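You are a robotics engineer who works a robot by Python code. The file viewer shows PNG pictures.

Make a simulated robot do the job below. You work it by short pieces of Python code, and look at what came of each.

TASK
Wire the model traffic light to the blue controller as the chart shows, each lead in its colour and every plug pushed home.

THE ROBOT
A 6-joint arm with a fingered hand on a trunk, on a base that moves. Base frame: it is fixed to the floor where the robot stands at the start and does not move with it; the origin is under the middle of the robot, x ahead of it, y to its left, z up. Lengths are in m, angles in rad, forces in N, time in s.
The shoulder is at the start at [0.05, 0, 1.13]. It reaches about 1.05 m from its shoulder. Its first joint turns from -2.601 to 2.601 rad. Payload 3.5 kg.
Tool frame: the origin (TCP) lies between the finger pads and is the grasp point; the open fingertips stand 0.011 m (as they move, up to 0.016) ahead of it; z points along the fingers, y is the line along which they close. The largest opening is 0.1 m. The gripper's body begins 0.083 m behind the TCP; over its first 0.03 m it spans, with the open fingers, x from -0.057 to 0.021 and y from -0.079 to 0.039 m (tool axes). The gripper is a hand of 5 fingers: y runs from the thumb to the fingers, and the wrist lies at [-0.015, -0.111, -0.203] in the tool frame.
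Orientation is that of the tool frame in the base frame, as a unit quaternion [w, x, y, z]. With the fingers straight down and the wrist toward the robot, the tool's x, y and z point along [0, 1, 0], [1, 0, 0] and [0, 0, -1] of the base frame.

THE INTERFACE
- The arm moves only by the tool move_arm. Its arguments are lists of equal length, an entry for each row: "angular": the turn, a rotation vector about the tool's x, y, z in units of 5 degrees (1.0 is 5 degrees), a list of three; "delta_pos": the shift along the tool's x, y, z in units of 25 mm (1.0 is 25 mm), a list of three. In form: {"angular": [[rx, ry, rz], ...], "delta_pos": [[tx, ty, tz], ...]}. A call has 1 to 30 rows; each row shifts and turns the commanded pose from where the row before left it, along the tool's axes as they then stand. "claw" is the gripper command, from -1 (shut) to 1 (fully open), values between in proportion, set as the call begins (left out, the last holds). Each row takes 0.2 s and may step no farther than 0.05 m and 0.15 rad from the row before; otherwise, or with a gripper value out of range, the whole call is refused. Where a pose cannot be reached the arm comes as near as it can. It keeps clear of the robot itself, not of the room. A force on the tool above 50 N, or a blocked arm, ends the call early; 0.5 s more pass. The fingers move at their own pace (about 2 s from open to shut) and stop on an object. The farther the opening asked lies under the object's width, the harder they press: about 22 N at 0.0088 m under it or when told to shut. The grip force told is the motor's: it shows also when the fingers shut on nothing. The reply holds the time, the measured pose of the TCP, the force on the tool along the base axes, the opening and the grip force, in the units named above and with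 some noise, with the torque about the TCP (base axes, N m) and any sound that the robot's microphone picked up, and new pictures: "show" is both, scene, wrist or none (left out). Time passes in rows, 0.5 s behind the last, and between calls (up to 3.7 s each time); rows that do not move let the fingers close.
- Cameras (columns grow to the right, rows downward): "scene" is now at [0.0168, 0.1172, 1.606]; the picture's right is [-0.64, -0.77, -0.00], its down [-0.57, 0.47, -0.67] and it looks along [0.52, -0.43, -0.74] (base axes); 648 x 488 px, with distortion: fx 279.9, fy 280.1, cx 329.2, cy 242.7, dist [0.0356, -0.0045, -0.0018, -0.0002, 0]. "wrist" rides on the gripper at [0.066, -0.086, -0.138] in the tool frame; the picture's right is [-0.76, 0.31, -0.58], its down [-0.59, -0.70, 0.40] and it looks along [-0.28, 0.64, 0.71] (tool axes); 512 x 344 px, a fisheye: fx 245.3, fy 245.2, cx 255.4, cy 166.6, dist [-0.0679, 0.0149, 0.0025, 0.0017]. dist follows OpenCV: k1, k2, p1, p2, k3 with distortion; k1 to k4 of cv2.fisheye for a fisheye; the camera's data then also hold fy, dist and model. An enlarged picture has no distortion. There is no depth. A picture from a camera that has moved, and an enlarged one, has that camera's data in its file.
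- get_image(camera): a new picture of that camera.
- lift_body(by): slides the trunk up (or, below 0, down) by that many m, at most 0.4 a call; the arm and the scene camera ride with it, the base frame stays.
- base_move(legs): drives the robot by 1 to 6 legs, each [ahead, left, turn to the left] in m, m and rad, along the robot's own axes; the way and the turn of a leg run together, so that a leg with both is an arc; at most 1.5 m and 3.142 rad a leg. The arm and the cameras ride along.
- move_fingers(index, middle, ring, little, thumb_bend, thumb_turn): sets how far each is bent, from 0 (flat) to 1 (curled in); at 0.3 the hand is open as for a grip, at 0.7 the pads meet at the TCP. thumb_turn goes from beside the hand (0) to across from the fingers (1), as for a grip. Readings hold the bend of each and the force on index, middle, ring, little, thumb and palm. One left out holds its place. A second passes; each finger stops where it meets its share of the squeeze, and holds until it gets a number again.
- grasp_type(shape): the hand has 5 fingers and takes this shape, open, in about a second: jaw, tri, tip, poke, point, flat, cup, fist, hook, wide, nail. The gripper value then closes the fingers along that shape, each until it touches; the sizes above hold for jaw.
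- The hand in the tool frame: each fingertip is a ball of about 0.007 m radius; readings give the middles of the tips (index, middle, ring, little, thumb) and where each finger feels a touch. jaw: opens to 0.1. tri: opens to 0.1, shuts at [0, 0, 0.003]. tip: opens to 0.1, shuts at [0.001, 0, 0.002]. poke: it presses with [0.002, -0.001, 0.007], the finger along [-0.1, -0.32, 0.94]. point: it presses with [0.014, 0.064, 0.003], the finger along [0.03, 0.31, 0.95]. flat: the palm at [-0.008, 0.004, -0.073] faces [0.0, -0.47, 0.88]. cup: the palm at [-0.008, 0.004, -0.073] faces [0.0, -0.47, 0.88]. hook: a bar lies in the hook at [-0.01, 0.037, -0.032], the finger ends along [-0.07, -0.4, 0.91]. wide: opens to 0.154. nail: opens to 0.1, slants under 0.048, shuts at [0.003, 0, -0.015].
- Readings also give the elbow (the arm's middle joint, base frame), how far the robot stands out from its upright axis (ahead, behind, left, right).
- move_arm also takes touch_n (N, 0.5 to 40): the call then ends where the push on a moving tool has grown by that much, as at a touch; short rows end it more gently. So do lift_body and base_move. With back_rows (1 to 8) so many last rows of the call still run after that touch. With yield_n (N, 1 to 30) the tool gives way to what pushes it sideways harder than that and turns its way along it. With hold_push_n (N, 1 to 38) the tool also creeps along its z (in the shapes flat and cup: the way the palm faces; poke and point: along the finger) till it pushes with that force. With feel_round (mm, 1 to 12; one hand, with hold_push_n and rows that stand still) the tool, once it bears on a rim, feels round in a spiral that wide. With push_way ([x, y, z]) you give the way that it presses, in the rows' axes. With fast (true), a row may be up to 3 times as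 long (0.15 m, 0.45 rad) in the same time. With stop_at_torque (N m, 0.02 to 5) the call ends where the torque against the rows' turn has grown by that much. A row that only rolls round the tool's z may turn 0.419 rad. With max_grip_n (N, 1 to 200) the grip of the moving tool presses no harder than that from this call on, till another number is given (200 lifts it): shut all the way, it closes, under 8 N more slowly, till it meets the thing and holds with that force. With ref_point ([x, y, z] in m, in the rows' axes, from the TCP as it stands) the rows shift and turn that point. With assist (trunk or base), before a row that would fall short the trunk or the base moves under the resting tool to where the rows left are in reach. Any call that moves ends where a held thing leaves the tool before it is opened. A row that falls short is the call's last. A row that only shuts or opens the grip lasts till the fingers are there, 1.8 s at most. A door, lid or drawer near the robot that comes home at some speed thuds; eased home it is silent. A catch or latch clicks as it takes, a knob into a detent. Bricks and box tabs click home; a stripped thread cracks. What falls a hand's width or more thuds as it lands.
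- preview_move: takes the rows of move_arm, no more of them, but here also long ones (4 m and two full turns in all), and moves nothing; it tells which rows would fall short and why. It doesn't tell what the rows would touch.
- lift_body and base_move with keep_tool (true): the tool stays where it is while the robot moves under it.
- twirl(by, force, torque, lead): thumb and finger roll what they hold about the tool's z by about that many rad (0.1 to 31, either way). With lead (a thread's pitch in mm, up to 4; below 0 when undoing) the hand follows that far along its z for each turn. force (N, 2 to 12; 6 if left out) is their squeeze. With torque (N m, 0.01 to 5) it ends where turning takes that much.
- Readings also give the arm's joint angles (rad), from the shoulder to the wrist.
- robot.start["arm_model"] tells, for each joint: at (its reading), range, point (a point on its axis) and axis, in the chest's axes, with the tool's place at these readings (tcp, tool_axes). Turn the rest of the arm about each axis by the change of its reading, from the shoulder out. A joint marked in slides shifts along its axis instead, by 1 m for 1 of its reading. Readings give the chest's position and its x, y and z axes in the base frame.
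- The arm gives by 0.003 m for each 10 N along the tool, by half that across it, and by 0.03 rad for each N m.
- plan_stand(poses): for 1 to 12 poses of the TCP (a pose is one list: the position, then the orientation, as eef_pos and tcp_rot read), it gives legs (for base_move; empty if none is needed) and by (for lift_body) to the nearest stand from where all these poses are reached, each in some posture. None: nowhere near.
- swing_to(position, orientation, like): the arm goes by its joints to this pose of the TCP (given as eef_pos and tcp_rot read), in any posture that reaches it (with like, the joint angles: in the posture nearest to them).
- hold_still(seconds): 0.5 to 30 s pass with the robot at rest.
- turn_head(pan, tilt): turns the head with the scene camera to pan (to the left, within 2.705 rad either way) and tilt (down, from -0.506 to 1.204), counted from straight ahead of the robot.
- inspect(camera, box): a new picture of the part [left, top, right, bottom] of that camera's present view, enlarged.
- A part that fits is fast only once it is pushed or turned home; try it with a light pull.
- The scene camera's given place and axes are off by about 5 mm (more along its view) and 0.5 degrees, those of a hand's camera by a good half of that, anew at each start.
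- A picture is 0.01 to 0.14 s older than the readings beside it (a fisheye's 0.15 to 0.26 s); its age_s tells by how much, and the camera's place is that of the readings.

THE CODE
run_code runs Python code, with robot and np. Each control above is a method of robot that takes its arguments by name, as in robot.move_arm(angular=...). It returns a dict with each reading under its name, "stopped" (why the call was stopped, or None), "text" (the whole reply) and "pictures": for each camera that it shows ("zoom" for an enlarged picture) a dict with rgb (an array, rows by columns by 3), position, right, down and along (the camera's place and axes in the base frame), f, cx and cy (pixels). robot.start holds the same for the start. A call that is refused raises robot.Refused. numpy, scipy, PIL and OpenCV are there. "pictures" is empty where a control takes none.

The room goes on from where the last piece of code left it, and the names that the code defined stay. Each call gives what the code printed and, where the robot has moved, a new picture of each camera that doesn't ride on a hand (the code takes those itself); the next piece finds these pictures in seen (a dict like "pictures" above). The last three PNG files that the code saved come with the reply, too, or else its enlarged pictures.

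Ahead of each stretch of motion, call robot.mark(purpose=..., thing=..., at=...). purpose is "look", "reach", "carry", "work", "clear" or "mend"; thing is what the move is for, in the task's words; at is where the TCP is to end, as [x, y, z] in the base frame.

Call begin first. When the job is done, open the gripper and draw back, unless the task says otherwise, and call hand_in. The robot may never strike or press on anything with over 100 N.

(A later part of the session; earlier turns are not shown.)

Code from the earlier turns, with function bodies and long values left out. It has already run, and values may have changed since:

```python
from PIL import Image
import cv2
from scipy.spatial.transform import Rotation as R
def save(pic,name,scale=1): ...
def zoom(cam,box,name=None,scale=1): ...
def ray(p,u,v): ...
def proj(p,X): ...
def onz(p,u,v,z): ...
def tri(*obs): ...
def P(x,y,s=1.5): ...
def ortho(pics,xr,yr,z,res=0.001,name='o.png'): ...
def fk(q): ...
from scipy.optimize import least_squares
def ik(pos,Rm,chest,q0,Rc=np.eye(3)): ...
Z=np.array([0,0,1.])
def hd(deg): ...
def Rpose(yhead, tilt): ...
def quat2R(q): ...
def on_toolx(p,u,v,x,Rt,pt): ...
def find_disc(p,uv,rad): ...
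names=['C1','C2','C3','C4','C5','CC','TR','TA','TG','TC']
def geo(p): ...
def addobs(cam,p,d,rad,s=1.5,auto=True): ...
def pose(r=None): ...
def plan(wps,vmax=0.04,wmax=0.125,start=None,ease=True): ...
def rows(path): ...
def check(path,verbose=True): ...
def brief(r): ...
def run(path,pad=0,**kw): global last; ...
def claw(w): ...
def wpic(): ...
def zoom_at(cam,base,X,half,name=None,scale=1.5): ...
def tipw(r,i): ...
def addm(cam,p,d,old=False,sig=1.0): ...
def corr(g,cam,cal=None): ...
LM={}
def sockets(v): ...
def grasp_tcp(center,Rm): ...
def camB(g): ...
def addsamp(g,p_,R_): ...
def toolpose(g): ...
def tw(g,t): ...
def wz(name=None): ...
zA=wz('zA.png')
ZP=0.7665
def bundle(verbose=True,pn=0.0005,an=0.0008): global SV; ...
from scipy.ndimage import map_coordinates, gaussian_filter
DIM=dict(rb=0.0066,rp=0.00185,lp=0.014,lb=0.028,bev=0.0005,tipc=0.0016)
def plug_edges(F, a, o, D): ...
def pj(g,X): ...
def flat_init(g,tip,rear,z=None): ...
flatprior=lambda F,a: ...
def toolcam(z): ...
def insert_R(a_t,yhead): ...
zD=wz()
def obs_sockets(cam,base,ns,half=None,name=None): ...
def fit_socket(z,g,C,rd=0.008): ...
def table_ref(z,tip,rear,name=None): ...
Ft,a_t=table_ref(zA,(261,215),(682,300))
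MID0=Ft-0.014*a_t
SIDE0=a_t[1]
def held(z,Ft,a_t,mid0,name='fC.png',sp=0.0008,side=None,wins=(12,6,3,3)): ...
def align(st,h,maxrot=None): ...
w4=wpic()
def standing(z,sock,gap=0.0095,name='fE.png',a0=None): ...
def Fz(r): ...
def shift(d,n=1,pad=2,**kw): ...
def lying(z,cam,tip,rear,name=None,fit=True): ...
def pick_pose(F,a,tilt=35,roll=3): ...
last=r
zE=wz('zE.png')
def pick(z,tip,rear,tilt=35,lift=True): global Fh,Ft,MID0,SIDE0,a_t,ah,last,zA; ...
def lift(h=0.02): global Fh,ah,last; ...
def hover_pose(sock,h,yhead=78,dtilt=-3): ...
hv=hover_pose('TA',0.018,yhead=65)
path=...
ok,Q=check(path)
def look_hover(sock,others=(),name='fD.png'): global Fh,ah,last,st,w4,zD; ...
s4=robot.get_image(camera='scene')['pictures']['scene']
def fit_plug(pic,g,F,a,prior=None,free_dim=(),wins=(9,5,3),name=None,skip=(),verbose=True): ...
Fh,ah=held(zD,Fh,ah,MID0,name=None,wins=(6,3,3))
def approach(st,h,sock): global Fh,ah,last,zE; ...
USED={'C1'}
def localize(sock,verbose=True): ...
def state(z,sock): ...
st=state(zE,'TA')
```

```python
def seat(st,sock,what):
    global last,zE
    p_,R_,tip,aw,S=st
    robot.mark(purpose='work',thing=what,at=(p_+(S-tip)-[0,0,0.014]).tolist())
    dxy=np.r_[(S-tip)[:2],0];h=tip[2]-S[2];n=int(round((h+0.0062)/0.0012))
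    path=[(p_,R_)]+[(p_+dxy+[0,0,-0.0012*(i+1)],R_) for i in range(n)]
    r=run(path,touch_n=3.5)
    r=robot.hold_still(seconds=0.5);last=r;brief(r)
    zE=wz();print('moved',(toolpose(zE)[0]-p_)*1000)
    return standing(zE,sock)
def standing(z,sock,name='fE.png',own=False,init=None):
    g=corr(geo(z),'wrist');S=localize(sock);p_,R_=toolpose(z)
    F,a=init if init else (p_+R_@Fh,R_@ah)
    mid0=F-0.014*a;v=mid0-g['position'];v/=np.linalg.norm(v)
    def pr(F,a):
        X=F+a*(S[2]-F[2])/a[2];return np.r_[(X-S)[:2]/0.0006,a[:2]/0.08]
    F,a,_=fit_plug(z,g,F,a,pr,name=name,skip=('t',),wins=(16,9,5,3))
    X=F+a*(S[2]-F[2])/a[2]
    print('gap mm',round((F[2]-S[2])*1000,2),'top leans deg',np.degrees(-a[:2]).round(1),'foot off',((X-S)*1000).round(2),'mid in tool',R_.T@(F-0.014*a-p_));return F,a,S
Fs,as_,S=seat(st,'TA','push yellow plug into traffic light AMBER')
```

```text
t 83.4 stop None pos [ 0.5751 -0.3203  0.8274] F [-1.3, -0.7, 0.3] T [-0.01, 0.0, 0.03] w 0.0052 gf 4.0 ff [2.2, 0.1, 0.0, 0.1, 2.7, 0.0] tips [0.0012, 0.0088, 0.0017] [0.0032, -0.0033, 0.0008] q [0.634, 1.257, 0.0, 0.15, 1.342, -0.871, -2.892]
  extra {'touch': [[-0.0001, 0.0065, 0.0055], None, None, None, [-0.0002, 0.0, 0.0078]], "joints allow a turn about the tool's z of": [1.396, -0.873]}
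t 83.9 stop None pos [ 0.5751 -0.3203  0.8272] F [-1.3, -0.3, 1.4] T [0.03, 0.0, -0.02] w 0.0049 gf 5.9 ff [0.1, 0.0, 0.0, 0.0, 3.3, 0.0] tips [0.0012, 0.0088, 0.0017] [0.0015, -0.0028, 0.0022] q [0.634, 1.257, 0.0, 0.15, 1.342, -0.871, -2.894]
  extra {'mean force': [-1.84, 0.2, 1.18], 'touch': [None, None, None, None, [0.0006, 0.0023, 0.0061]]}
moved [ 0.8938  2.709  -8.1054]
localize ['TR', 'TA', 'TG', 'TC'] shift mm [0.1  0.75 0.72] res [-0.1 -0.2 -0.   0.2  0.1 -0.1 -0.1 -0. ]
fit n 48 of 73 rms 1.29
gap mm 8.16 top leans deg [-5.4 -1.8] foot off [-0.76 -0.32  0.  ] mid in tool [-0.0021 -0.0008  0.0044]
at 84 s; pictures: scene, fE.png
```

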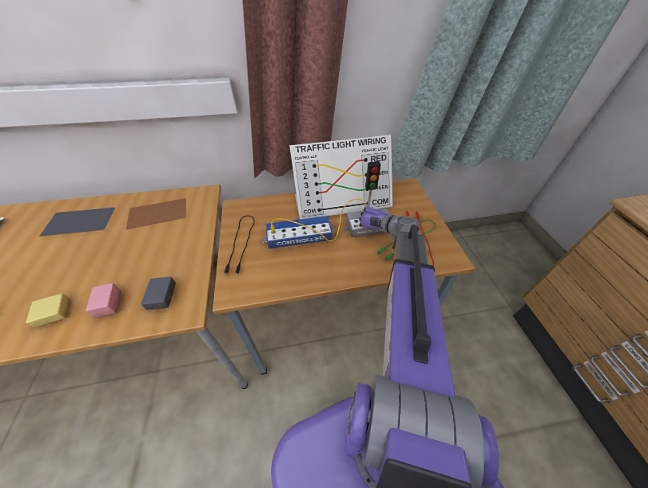

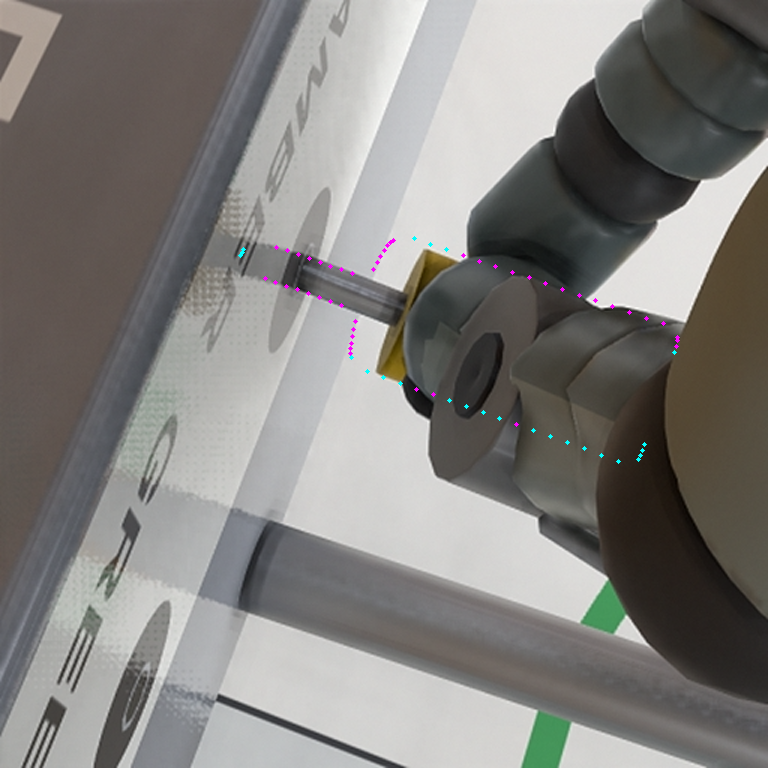

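```python
robot.mark(purpose='work',thing='regrip yellow plug in AMBER',at=[0.582,-0.326,0.838])
r=robot.move_arm(angular=[[0,0,0]]*2,delta_pos=[[0,0,0]]*2,claw=claw(0.024));last=r;brief(r)
zE=wz('zE.png')
Fs,as_,S=standing(zE,'TA',init=(S+[0.001,0,0.011],np.array([-0.08,0,-1])))
```

```text
t 85.3 stop None pos [ 0.5768 -0.3198  0.8257] F [0.2, 0.4, -0.3] T [0.0, 0.02, -0.01] w 0.0223 gf 0.1 ff [0.0, 0.0, 0.0, 0.1, 0.0, 0.0] tips [0.0002, 0.0184, 0.0035] [0.0003, -0.0203, 0.0032] q [0.634, 1.257, 0.0, 0.15, 1.342, -0.871, -2.894]
  extra {'mean force': [-0.81, 0.06, 0.2], "joints allow a turn about the tool's z of": [1.396, -0.873]}
localize ['TR', 'TA', 'TG', 'TC'] shift mm [-0.11 -0.16 -0.39] res [-0.1 -0.1 -0.   0.1  0.2 -0.3  0.   0.2]
fit n 63 of 73 rms 0.72
gap mm 11.22 top leans deg [ 8.8 -3.8] foot off [ 0.89 -0.13  0.  ] mid in tool [-0.0082  0.0016  0.0082]
at 85 s; pictures: scene, zE.png, fE.png
```

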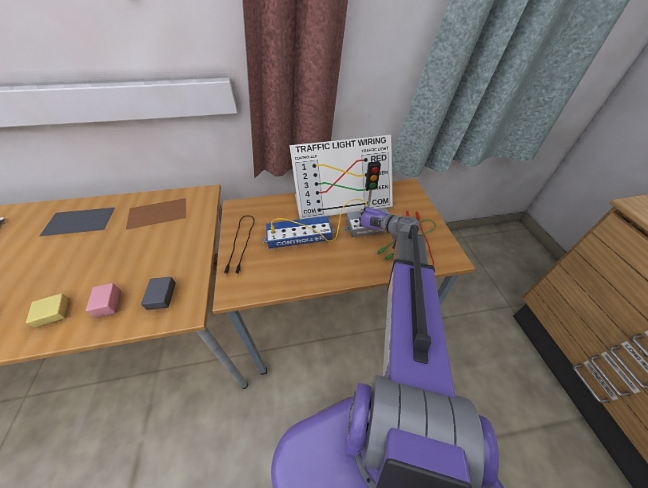

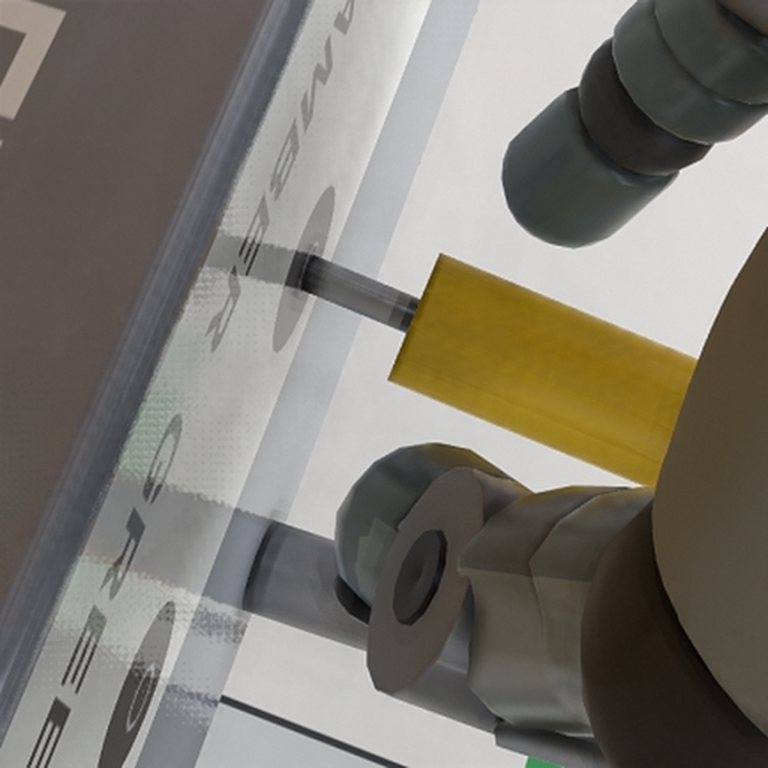

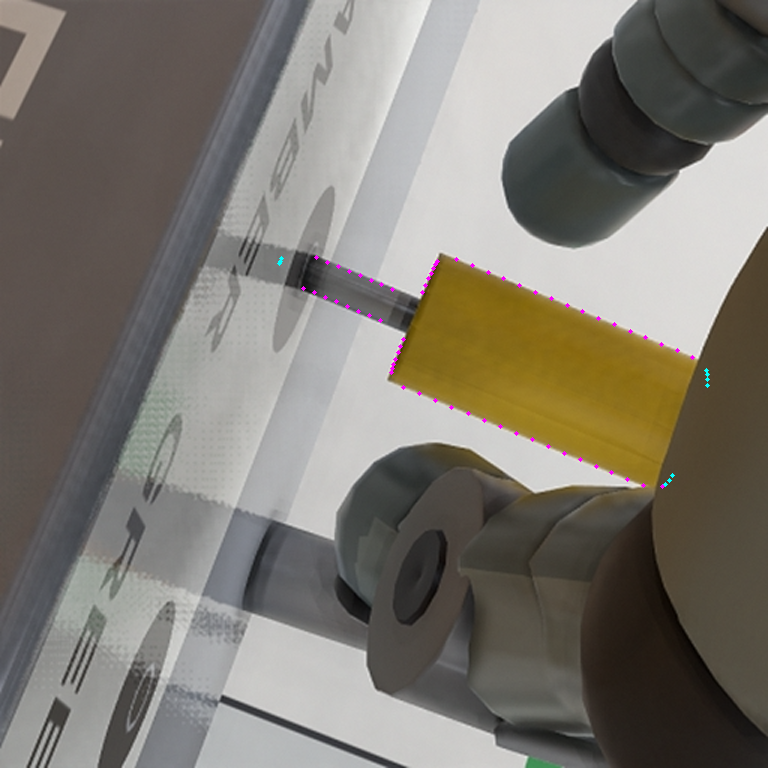

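```python
PINCH=np.array([0.0005,0.003,0.0016])
def regrip(sock,Fs,as_,S,up=0.019):
    global last,zE,Fh,ah
    p2,R2=toolpose(zE);pn=Fs-as_*up-R2@PINCH;print('regrip shift',(pn-p2)*1000)
    path=plan([(pn,R2)],vmax=0.006,start=(p2,R2));check(path)
    r=run(path)
    r=robot.move_arm(angular=[[0,0,0]],delta_pos=[[0,0,0]],claw=-1,max_grip_n=18);last=r;brief(r)
    zE=wz();return standing(zE,sock,init=(Fs,as_))
Fs,as_,S=regrip('TA',Fs,as_,S)
```

```text
regrip shift [ 9.1643 -5.8965  9.288 ]
rows 3 min [ 0.63  1.25  0.    0.15  1.33 -0.87 -2.9 ] max [ 0.63  1.27  0.    0.16  1.35 -0.87 -2.87] maxstep [0.   0.01 0.   0.   0.01 0.   0.01]
t 86.3 stop None pos [ 0.5866 -0.3267  0.8361] F [-0.3, -0.1, -0.5] T [0.0, -0.04, 0.01] w 0.0223 gf 0.1 ff [0.1, 0.1, 0.0, 0.0, 0.0, 0.1] tips [0.0002, 0.0184, 0.0035] [0.0003, -0.0203, 0.0032] q [0.632, 1.276, 0.0, 0.159, 1.325, -0.876, -2.868]
  extra {"joints allow a turn about the tool's z of": [1.396, -0.873]}
t 87.7 stop None pos [ 0.5865 -0.3267  0.8361] F [-0.1, 0.2, -0.3] T [-0.01, -0.02, 0.03] w 0.0117 gf 9.2 ff [0.1, 0.0, 0.1, 0.0, 0.1, 0.1] tips [0.0005, 0.0223, 0.0044] [-0.0003, -0.0076, 0.0042] q [0.632, 1.276, 0.0, 0.157, 1.326, -0.874, -2.869]
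  extra {'mean force': [0.02, 0.04, 0.16], "joints allow a turn about the tool's z of": [1.396, -0.873]}
localize ['TR', 'TA', 'TG', 'TC'] shift mm [ 0.15 -0.72 -0.96] res [ 0.2  0.6 -0.1 -0.5  0.2 -0.2  0.1  0.5]
fit n 70 of 73 rms 1.04
gap mm 11.38 top leans deg [11.9 -0.2] foot off [0.47 0.12 0.  ] mid in tool [0.0053 0.0051 0.0034]
at 88 s; pictures: scene, fE.png
```

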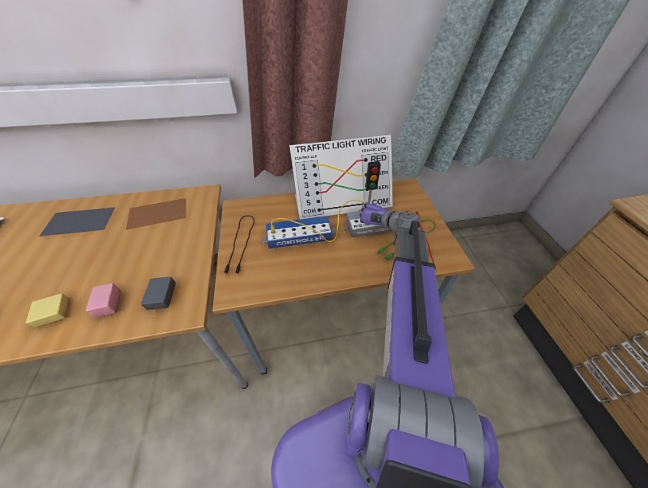

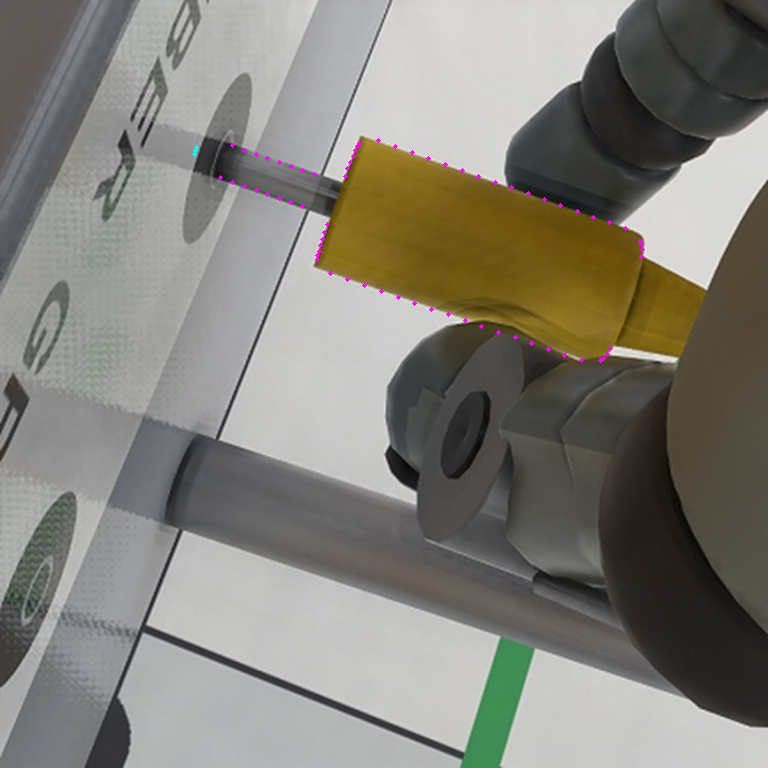

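```python
r=robot.hold_still(seconds=1.0);last=r;brief(r)
zE=wz();Fs,as_,S=standing(zE,'TA',init=(Fs,as_))
```

```text
t 89.4 stop None pos [ 0.5865 -0.3269  0.8361] F [0.9, -0.5, 0.1] T [-0.03, 0.04, -0.01] w 0.0112 gf 17.9 ff [15.1, 0.0, 0.1, 0.1, 15.5, 0.1] tips [0.0009, 0.015, 0.0026] [0.0013, -0.0063, 0.0017] q [0.632, 1.276, 0.0, 0.157, 1.326, -0.874, -2.869]
  extra {'mean force': [0.38, -0.39, 0.2], 'touch': [[-0.0001, 0.0116, 0.0001], None, None, None, [0.0019, -0.0016, 0.0006]]}
localize ['TR', 'TA', 'TG', 'TC'] shift mm [ 0.41 -0.56 -0.98] res [ 0.4  0.3 -0.4 -0.5  0.4  0.2  0.2  0.3]
fit n 57 of 73 rms 0.84
gap mm 11.21 top leans deg [12.4  0.7] foot off [ 0.03 -0.04  0.  ] mid in tool [0.0056 0.0055 0.0033]
at 89 s; pictures: scene, fE.png
```

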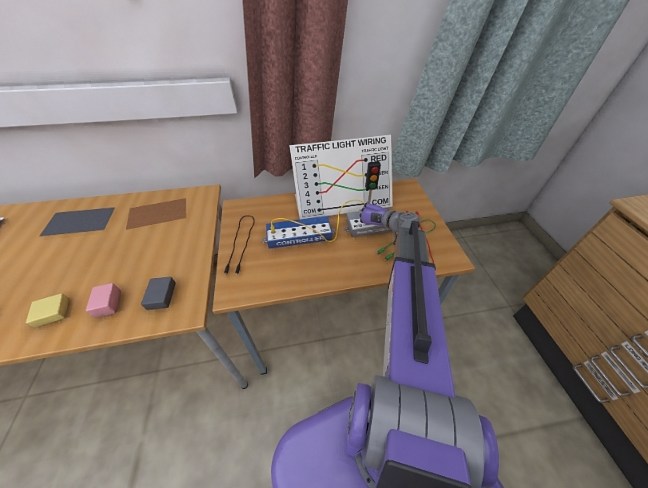

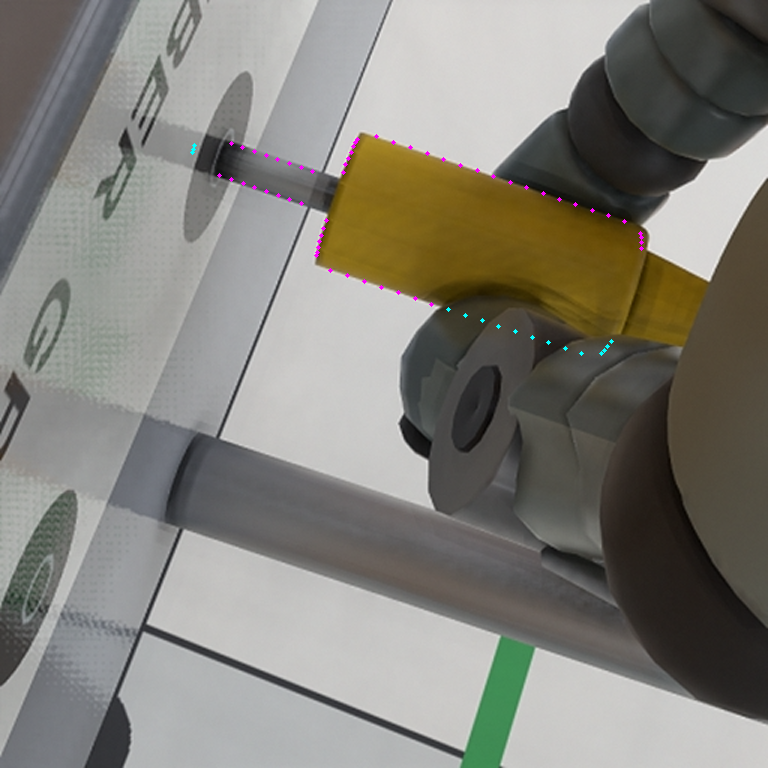

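```python
def push_home(sock,Fs,as_,S,up=0.019,lim=17):
    global last,zE
    p2,R2=toolpose(zE);g_=Fs-as_*up;d=np.r_[(S-g_)[:2],0]*0.95;gap=Fs[2]-S[2];print('upright shift',d*1000)
    k=max(1,int(np.ceil(np.linalg.norm(d)/0.002)));n=int(round((gap+0.0095)/0.0015))
    path=[(p2,R2)]+[(p2+d*(i+1)/k+[0,0,-0.001*(i+1)/k],R2) for i in range(k)]+[(p2+d+[0,0,-0.001-0.0015*(i+1)],R2) for i in range(n)]
    ok,Q=check(path)
    r=run(path,touch_n=lim)
    zE=wz('zE.png');print('moved',(toolpose(zE)[0]-p2)*1000)
    return r
robot.mark(purpose='work',thing='push yellow plug home in traffic light AMBER',at=[0.581,-0.326,0.820])
r=push_home('TA',Fs,as_,S)
```

```text
upright shift [-6.3124 -0.2966  0.    ]
rows 18 min [ 0.63  1.24  0.    0.15  1.33 -0.88 -2.92] max [ 0.64  1.27  0.    0.16  1.36 -0.87 -2.88] maxstep [0. 0. 0. 0. 0. 0. 0.]
t 93.0 stop stopped in row 16: the force on the tool changed by as much as was asked; the commanded pose now lies on the row's line, as far along as the tool got pos [ 0.5803 -0.3265  0.8271] F [3.6, -0.1, 4.8] T [0.08, -0.01, -0.06] w 0.011 gf 17.9 ff [15.9, 0.0, 0.0, 0.0, 14.9, 0.0] tips [0.0003, 0.0159, 0.0032] [-0.0025, -0.0046, 0.002] q [0.639, 1.258, 0.0, 0.157, 1.354, -0.878, -2.901]
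  extra {'touch': [[0.0004, 0.0132, 0.0001], None, None, None, [-0.0019, 0.0011, -0.0003]], "joints allow a turn about the tool's z of": [1.396, -0.873], 'stopped in row 16': "the force on the tool changed by as much as was asked; the commanded pose now lies on the row's line, as far along as the tool got"}
moved [-5.2319 -0.0414 -7.8786]
at 93 s; pictures: scene, zE.png
```

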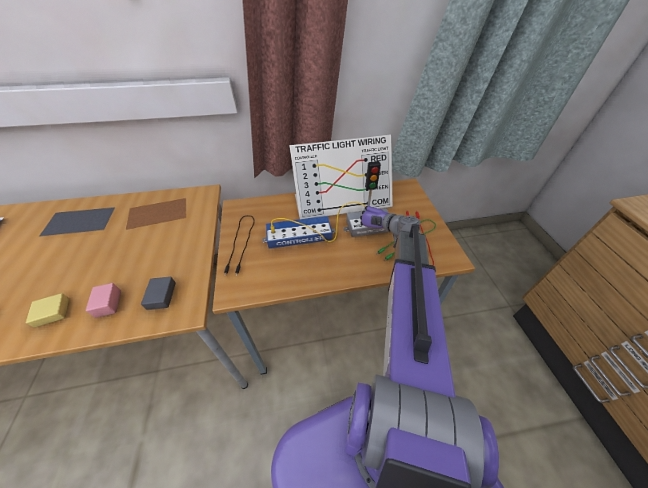

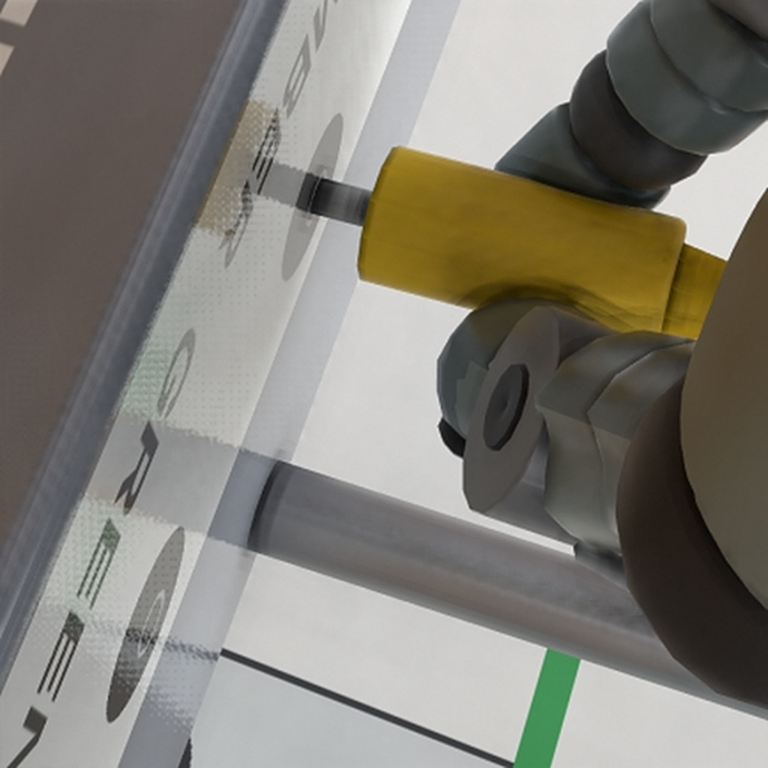

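```python
r=robot.hold_still(seconds=0.6);last=r;brief(r)
zE=wz();Fs,as_,S=standing(zE,'TA',init=(S+[0,0,0.0055],np.array([0.02,-0.05,-1])))
```

```text
t 93.6 stop None pos [ 0.5798 -0.3266  0.8271] F [4.2, 0.7, 5.3] T [0.06, -0.02, -0.01] w 0.011 gf 18.0 ff [16.7, 0.0, 0.0, 0.0, 14.5, 0.0] tips [0.0003, 0.0159, 0.0032] [-0.0025, -0.0046, 0.002] q [0.639, 1.258, 0.0, 0.155, 1.349, -0.874, -2.902]
  extra {'mean force': [3.35, 0.05, 5.15], 'touch': [[0.0008, 0.0131, -0.0002], None, None, None, [-0.0013, 0.0009, 0.0]]}
localize ['TR', 'TA', 'TG', 'TC'] shift mm [ 0.31 -1.09  0.8 ] res [ 1.2  0.4  0.1  0.  -0.5 -0.4 -1.1 -0.3]
fit n 57 of 73 rms 0.94
gap mm 6.36 top leans deg [-4.9  1.8] foot off [0.11 0.34 0.  ] mid in tool [ 0.0028  0.0054 -0.0003]
at 94 s; pictures: scene, fE.png
```

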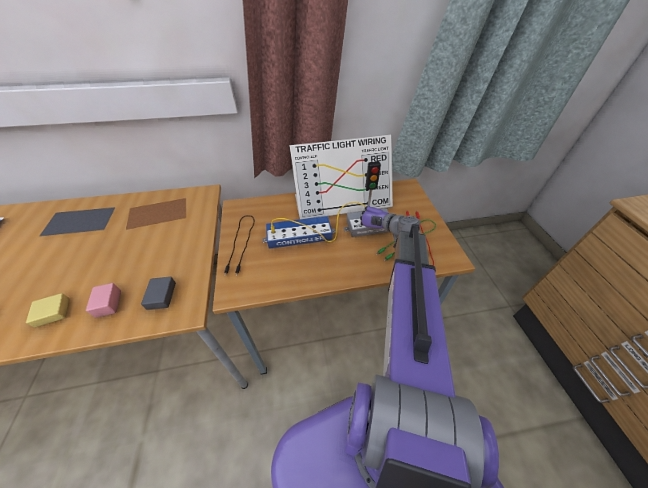

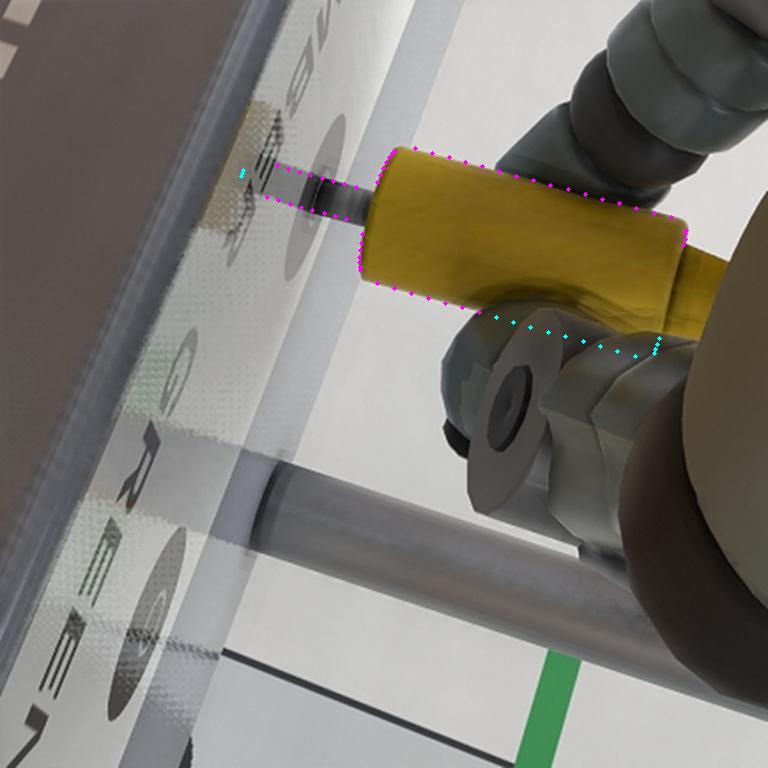

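```python
p2,R2=toolpose(zE);d=np.array([0.003,-0.0009,0])
path=[(p2,R2),(p2+d*0.5,R2),(p2+d,R2)]+[(p2+d+[0,0,-0.0015*(i+1)],R2) for i in range(9)]
check(path)
r=run(path,touch_n=14)
zE=wz('zE.png');print('moved',(toolpose(zE)[0]-p2)*1000)
```

```text
rows 11 min [ 0.64  1.24  0.    0.15  1.35 -0.87 -2.93] max [ 0.64  1.26  0.    0.16  1.37 -0.87 -2.9 ] maxstep [0. 0. 0. 0. 0. 0. 0.]
t 96.1 stop None pos [ 0.5824 -0.3266  0.8191] F [3.1, 0.1, 15.2] T [0.13, -0.1, -0.05] w 0.011 gf 18.4 ff [16.8, 0.0, 0.0, 0.0, 14.7, 0.1] tips [-0.0004, 0.0159, 0.0023] [-0.005, -0.0028, 0.0001] q [0.637, 1.243, 0.0, 0.161, 1.368, -0.871, -2.922]
  extra {'touch': [[0.0008, 0.0128, -0.0001], None, None, None, [-0.0035, 0.0013, -0.0006]], "joints allow a turn about the tool's z of": [1.396, -0.698], 'heard': 'snap'}
moved [  0.9258   0.9376 -11.0669]
at 96 s; pictures: scene, zE.png
```

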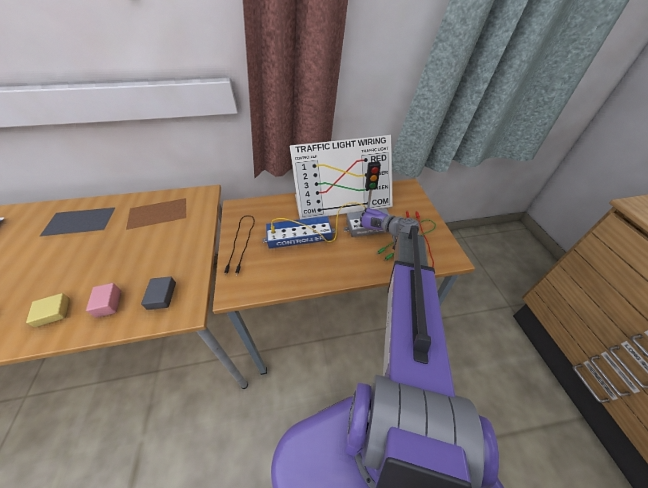

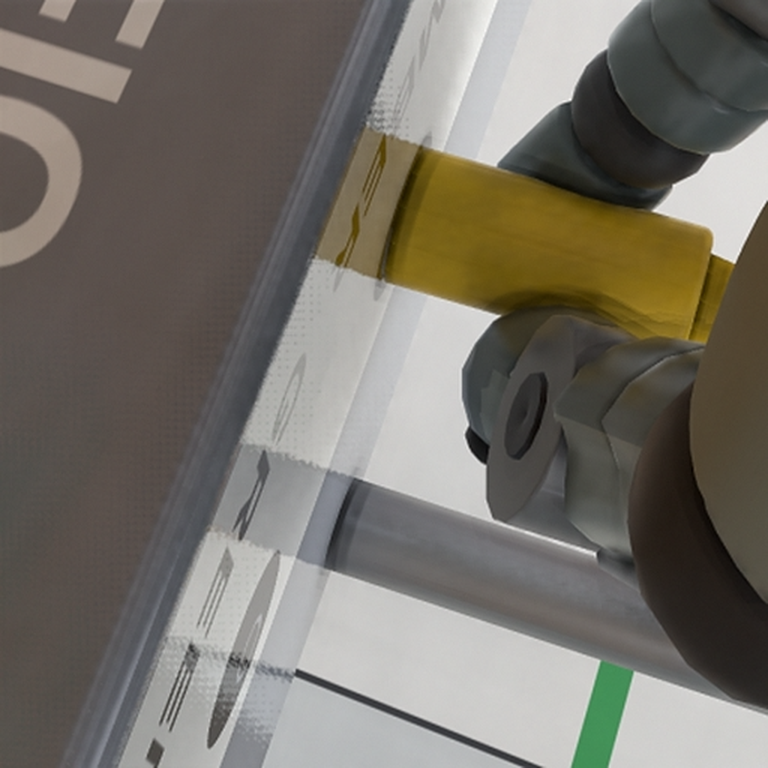

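```python
def pull_release(what,w=0.028):
    global last,zE
    f=last['wrist_force'][2]
    r=shift([0,0,max(0.0,f)*0.00058+0.001],3,pad=3);f=Fz(r)
    for i in range(2):
        if f<-1.5: break
        r=shift([0,0,float(np.clip((f+2.2)*0.0006+0.0005,0.001,0.004))],1,pad=3);f=Fz(r)
    wz('zD.png')
    robot.mark(purpose='clear',thing=what,at=(pose()[0]+[-0.045,0.015,0.018]).tolist())
    r=robot.move_arm(angular=[[0,0,0]],delta_pos=[[0,0,0]],claw=claw(w));last=r;brief(r)
    zE=wz('zE.png')
pull_release('yellow plug in traffic light AMBER');USED.add('TA')
s5=robot.get_image(camera='scene')['pictures']['scene']
zb=zoom_at('scene',s5,[0.46,-0.42,0.766],42,'zb.png')
```

```text
t 97.8 stop None pos [ 0.5839 -0.329   0.8217] F [0.3, 1.0, 0.3] T [-0.03, 0.01, 0.01] w 0.0111 gf 17.2 ff [15.1, 0.0, 0.1, 0.0, 14.3, 0.1] tips [0.0009, 0.0161, 0.0031] [-0.0014, -0.003, 0.0021] q [0.637, 1.253, 0.0, 0.161, 1.349, -0.871, -2.908]
  extra {'mean force': [0.49, 1.27, 0.15], 'touch': [[0.002, 0.0131, -0.0005], None, None, None, [-0.0016, 0.0005, -0.0007]], "joints allow a turn about the tool's z of": [1.396, -0.873]}
t 98.8 stop None pos [ 0.5831 -0.3283  0.824 ] F [0.5, -0.1, -1.9] T [-0.06, 0.04, 0.0] w 0.0111 gf 18.2 ff [14.9, 0.1, 0.1, 0.1, 14.4, 0.0] tips [0.0011, 0.0143, 0.0027] [-0.001, -0.0039, 0.0021] q [0.637, 1.255, 0.0, 0.159, 1.347, -0.871, -2.906]
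  extra {'mean force': [0.17, 0.53, -1.81], 'touch': [[0.0013, 0.0119, -0.0015], None, None, None, [0.0002, 0.0012, 0.0004]], "joints allow a turn about the tool's z of": [1.396, -0.873]}
t 101.3 stop None pos [ 0.5821 -0.3275  0.8249] F [0.5, -0.5, 0.6] T [0.0, 0.01, -0.01] w 0.0272 gf 0.1 ff [0.0, 0.0, 0.0, 0.1, 0.0, 0.0] tips [0.0007, 0.0215, 0.0041] [-0.0003, -0.0219, 0.0027] q [0.637, 1.257, 0.0, 0.159, 1.347, -0.873, -2.904]
  extra {'mean force': [0.02, 0.1, -1.28], "joints allow a turn about the tool's z of": [1.396, -0.873]}
at 101 s; pictures: scene, zD.png, zE.png, zb.png
```

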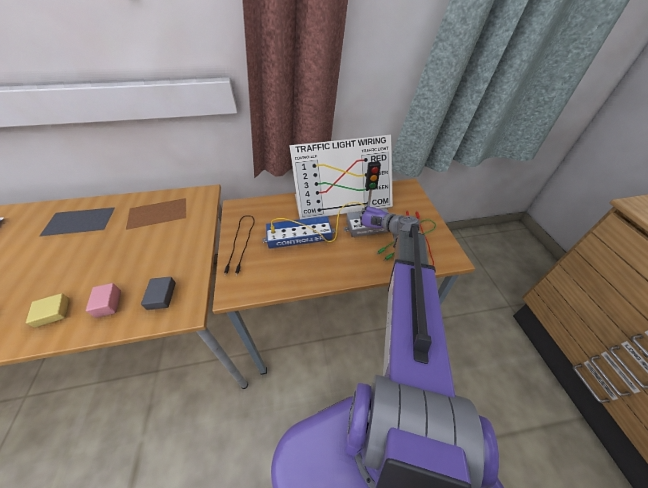

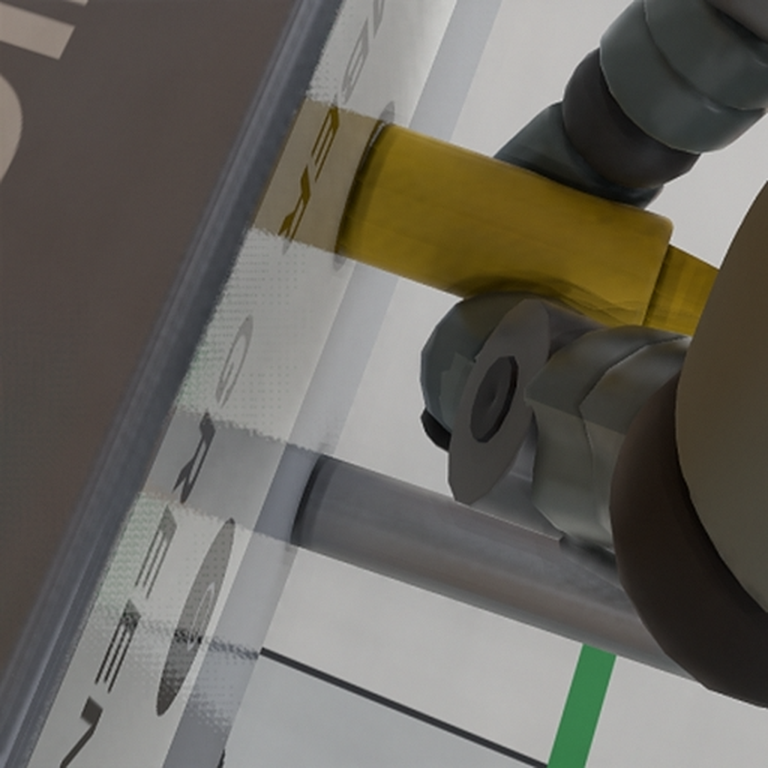

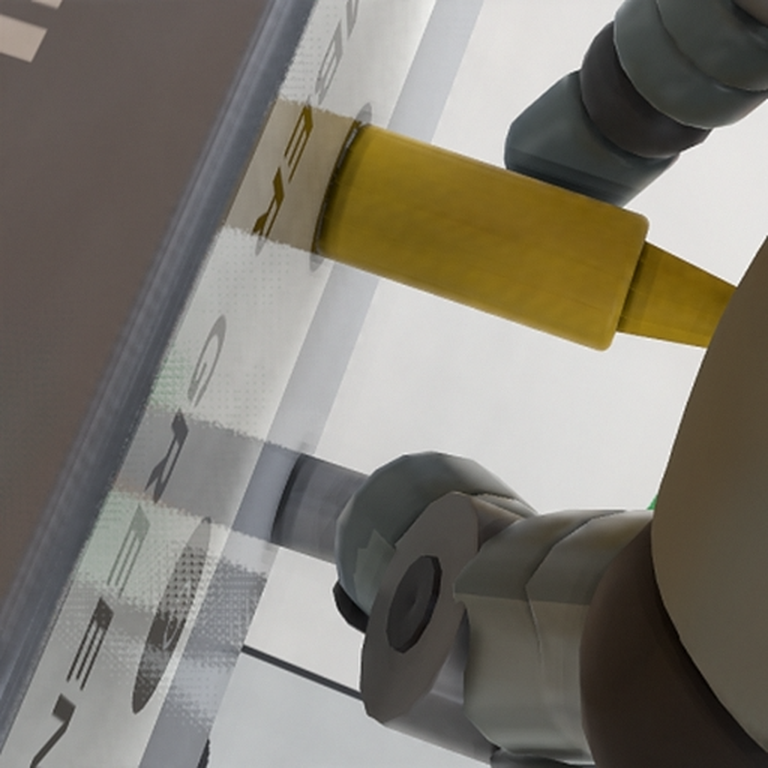

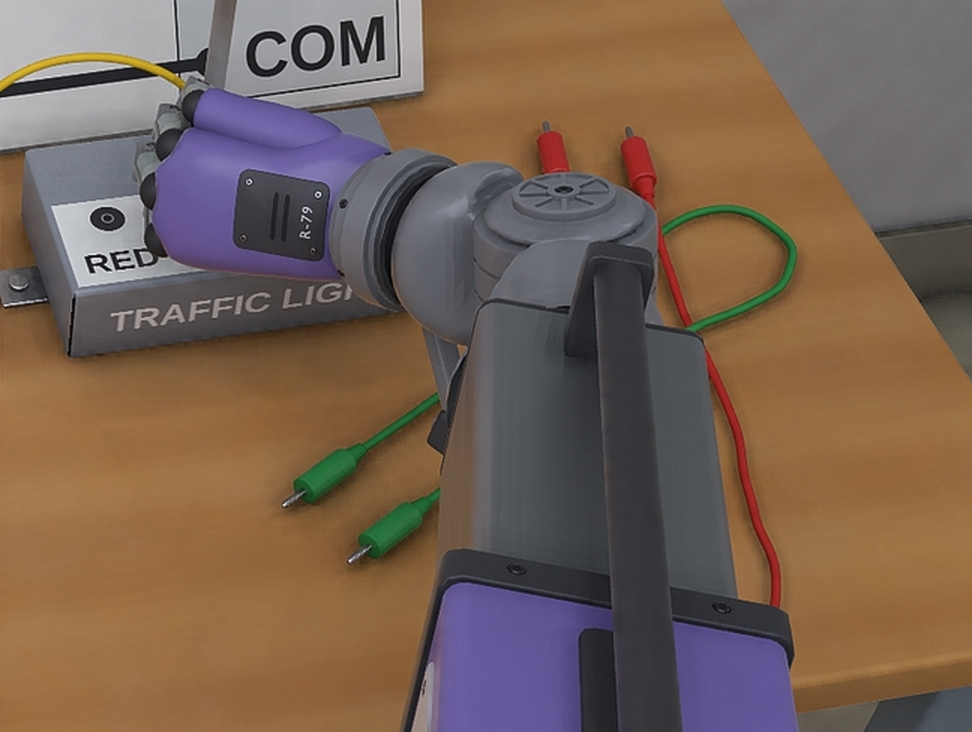

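```python
F2,a2=lying(zb,'scene',(283,505),(344,462),name='fC.png')
MIDT=np.array([-0.0018,0.006,0.0043])
def pick_pose(F,a,tilt=36,roll=5.5):
    yaw=np.degrees(np.arctan2(a[1],a[0]))
    Rm=R.from_rotvec(np.radians(roll)*hd(yaw)).as_matrix()@Rpose(yaw-90,tilt)
    return F-0.014*hd(yaw)-Rm@MIDT,Rm
pp,Rp=pick_pose(F2,a2);print(pp)
p0,R0=toolpose(zE)
path=plan([(p0+[-0.04,0.018,0.016],R0),([0.48,-0.31,0.865],Rpose(48,-22)),(pp+[0.004,-0.003,0.06],Rpose(25,25)),(pp+[0,0,0.016],Rp)],vmax=0.03,start=(p0,R0))
ok,Q=check(path);assert ok
r=run(path[:4])
robot.mark(purpose='reach',thing='green lead, first plug',at=pp.tolist()) if False else None
```

```text
fit n 72 of 73 rms 0.45
lying mid [ 0.4418 -0.3196  0.7665] yaw 107.9
[ 0.4369 -0.3223  0.7716]
rows 19 min [ 0.64  1.26  0.    0.09  0.68 -1.55 -2.9 ] max [ 0.77  1.46  0.    0.23  1.35 -0.88 -0.95] maxstep [0.02 0.04 0.   0.03 0.13 0.07 0.2 ]
t 102.3 stop None pos [ 0.5301 -0.3112  0.8472] F [-0.6, 1.0, -0.1] T [0.01, -0.01, -0.02] w 0.0272 gf 0.1 ff [0.0, 0.0, 0.1, 0.0, 0.0, 0.1] tips [0.0007, 0.0215, 0.0041] [-0.0003, -0.0219, 0.0027] q [0.656, 1.292, 0.0, 0.103, 1.234, -0.887, -2.726]
  extra {"joints allow a turn about the tool's z of": [1.396, -1.222]}
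at 102 s; pictures: scene, fC.png
```

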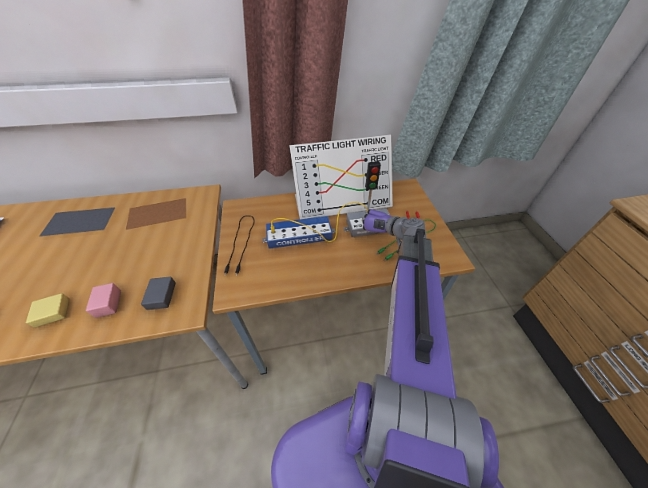

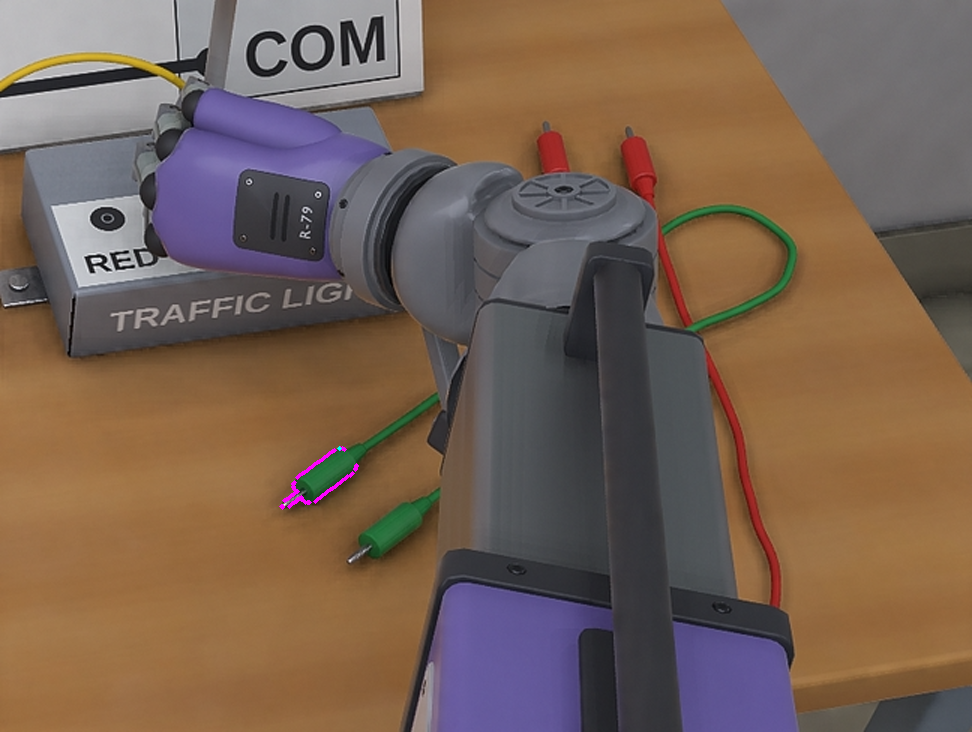

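```python
MIDT=np.array([-0.0018,0.003,0.0043]);pp,Rp=pick_pose(F2,a2)
robot.mark(purpose='reach',thing='green lead, first plug',at=pp.tolist())
path=plan([([0.48,-0.31,0.865],Rpose(48,-22)),(pp+[0.004,-0.003,0.06],Rpose(25,25)),(pp+[0,0,0.016],Rp)],vmax=0.03,start=toolpose(wpic()))
ok,Q=check(path);assert ok
r=run(path,claw=claw(0.024))
r=robot.hold_still(seconds=0.5);last=r
zE=wz('zE.png');addsamp(zE,*pose());print(toolpose(zE)[0]-pp)
def auto_px(z,F,a):
    g=corr(geo(z),'wrist');q=pj(g,np.array([F+0.014*a,F-0.028*a]));return tuple((q[0]+.5)*1.5-.5),tuple((q[1]+.5)*1.5-.5)
print(auto_px(zE,F2,a2))
```

```text
rows 16 min [ 0.65  1.29  0.    0.09  0.68 -1.55 -2.73] max [ 0.76  1.46  0.    0.23  1.23 -0.89 -0.94] maxstep [0.02 0.04 0.   0.01 0.13 0.07 0.2 ]
t 105.9 stop None pos [ 0.4394 -0.3221  0.7855] F [0.3, -0.3, 0.1] T [0.02, -0.01, 0.0] w 0.0245 gf 0.1 ff [0.0, 0.1, 0.0, 0.1, 0.0, 0.0] tips [0.0014, 0.0189, 0.0043] [0.0003, -0.0201, 0.0032] q [0.761, 1.318, 0.0, 0.23, 0.766, -1.548, -0.942]
  extra {"joints allow a turn about the tool's z of": [2.618, -0.175]}
[-0.001   0.0005  0.0133]
((np.float64(281.20107799575777), np.float64(291.48934248623596)), (np.float64(675.7562556270808), np.float64(408.1997178913926)))
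at 106 s; pictures: scene, zE.png
```

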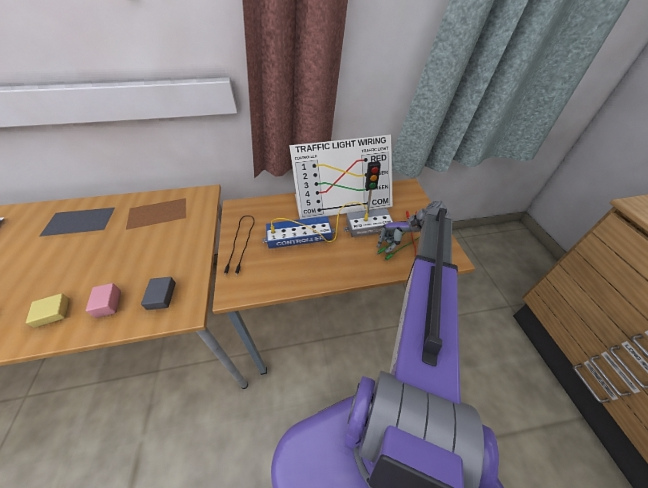

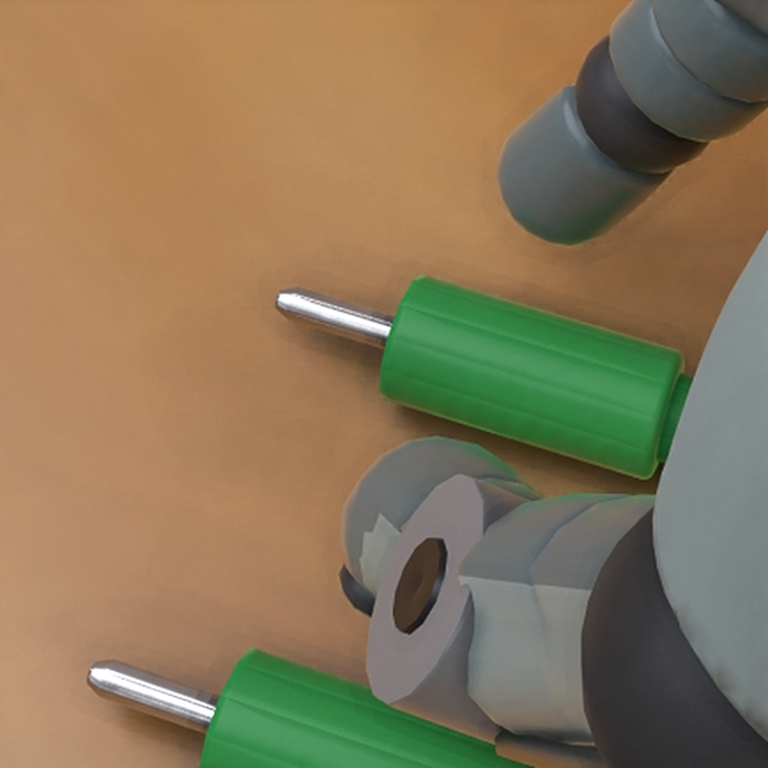

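```python
def pick(z,tip,rear,tilt=36):
    global last,Ft,a_t,MID0,SIDE0,Fh,ah,zA
    F,a=lying(z,'wrist',tip,rear);pp,Rp=pick_pose(F,a,tilt);p0,R0=toolpose(z);print('correction',pp-p0,np.degrees(R.from_matrix(Rp@R0.T).as_rotvec()).round(1))
    r=run(plan([(pp+[0,0,0.0018],Rp)],vmax=0.008,start=(p0,R0)))
    down=(pose()[1].T@-Z).tolist()
    r=robot.move_arm(angular=[[0,0,0]]*5,delta_pos=[[0,0,0]]*5,hold_push_n=3,push_way=down);last=r;brief(r)
    if max(r['finger forces'])<1.0:
        r=robot.move_arm(angular=[[0,0,0]]*3,delta_pos=[[0,0,0]]*3,hold_push_n=3,push_way=down);last=r;brief(r)
    r=robot.move_arm(angular=[[0,0,0]]*8,delta_pos=[[0,0,0]]*8,claw=-1,max_grip_n=5,hold_push_n=3,push_way=down);last=r;brief(r)
    zA=wz();g=corr(geo(zA),'wrist');p_,R_=toolpose(zA);print('tcp',p_,p_-pp)
    ty=(r['fingertips'][0][1]+r['fingertips'][4][1])/2
    m=F-0.014*a;mt=R_.T@(m-p_);m=m+np.r_[R_[:2,1],0]*(ty-mt[1])
    F1,a1,_=fit_plug(zA,g,m+0.014*a,a,lambda F,a:[(F[2]-ZP)/0.0006,a[2]/0.01],name='fA.png',wins=(16,9,5,3))
    Ft,a_t=R_.T@(F1-p_),R_.T@a1;MID0=Ft-0.014*a_t;SIDE0=a_t[1];Fh,ah=Ft,a_t;print('mid in tool',MID0,a_t)
    return r
r=pick(zE,(276,300),(672,415))
```

```text
fit n 72 of 73 rms 1.12
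lying mid [ 0.4407 -0.3195  0.7664] yaw 107.2
correction [-0.0001 -0.0003 -0.0134] [ 0.4 -0.3 -0.8]
t 107.2 stop None pos [ 0.4398 -0.3217  0.7728] F [-0.6, 0.5, -0.2] T [0.02, 0.0, 0.01] w 0.0245 gf 0.0 ff [0.0, 0.0, 0.0, 0.0, 0.0, 0.0] tips [0.0014, 0.0189, 0.0043] [0.0003, -0.0201, 0.0032] q [0.764, 1.3, 0.0, 0.234, 0.775, -1.532, -0.951]
  extra {"joints allow a turn about the tool's z of": [2.618, -0.175]}
t 108.5 stop None pos [ 0.4405 -0.3225  0.7718] F [1.0, 0.2, 4.9] T [0.09, -0.07, -0.01] w 0.024 gf 0.0 ff [5.0, 0.0, 0.0, 0.0, 0.0, 0.1] tips [0.0008, 0.0186, 0.0038] [0.0003, -0.0201, 0.0032] q [0.764, 1.299, 0.0, 0.234, 0.777, -1.532, -0.955]
  extra {'mean force': [0.33, 0.32, 2.02], 'touch': [[-0.0053, 0.0232, 0.0103], None, None, None, None], "joints allow a turn about the tool's z of": [2.618, -0.175]}
t 111.7 stop None pos [ 0.4401 -0.3227  0.7714] F [0.5, 0.0, 2.9] T [0.01, -0.06, 0.0] w 0.0094 gf 4.8 ff [6.2, 0.1, 0.1, 0.1, 4.6, 0.0] tips [0.0009, 0.0161, 0.0027] [0.0012, -0.0071, 0.002] q [0.764, 1.299, 0.0, 0.234, 0.775, -1.532, -0.955]
  extra {'mean force': [0.22, 0.05, 2.48], 'touch': [[-0.001, 0.0129, 0.0051], None, None, None, [0.0001, -0.001, 0.0041]], "joints allow a turn about the tool's z of": [2.618, -0.175]}
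tcp [ 0.4396 -0.3209  0.7728] [0.0009 0.0004 0.0016]
fit n 55 of 73 rms 1.07
mid in tool [-0.0026  0.0042  0.0054] [ 0.8038 -0.025   0.5944]
at 112 s; pictures: scene, fA.png
```

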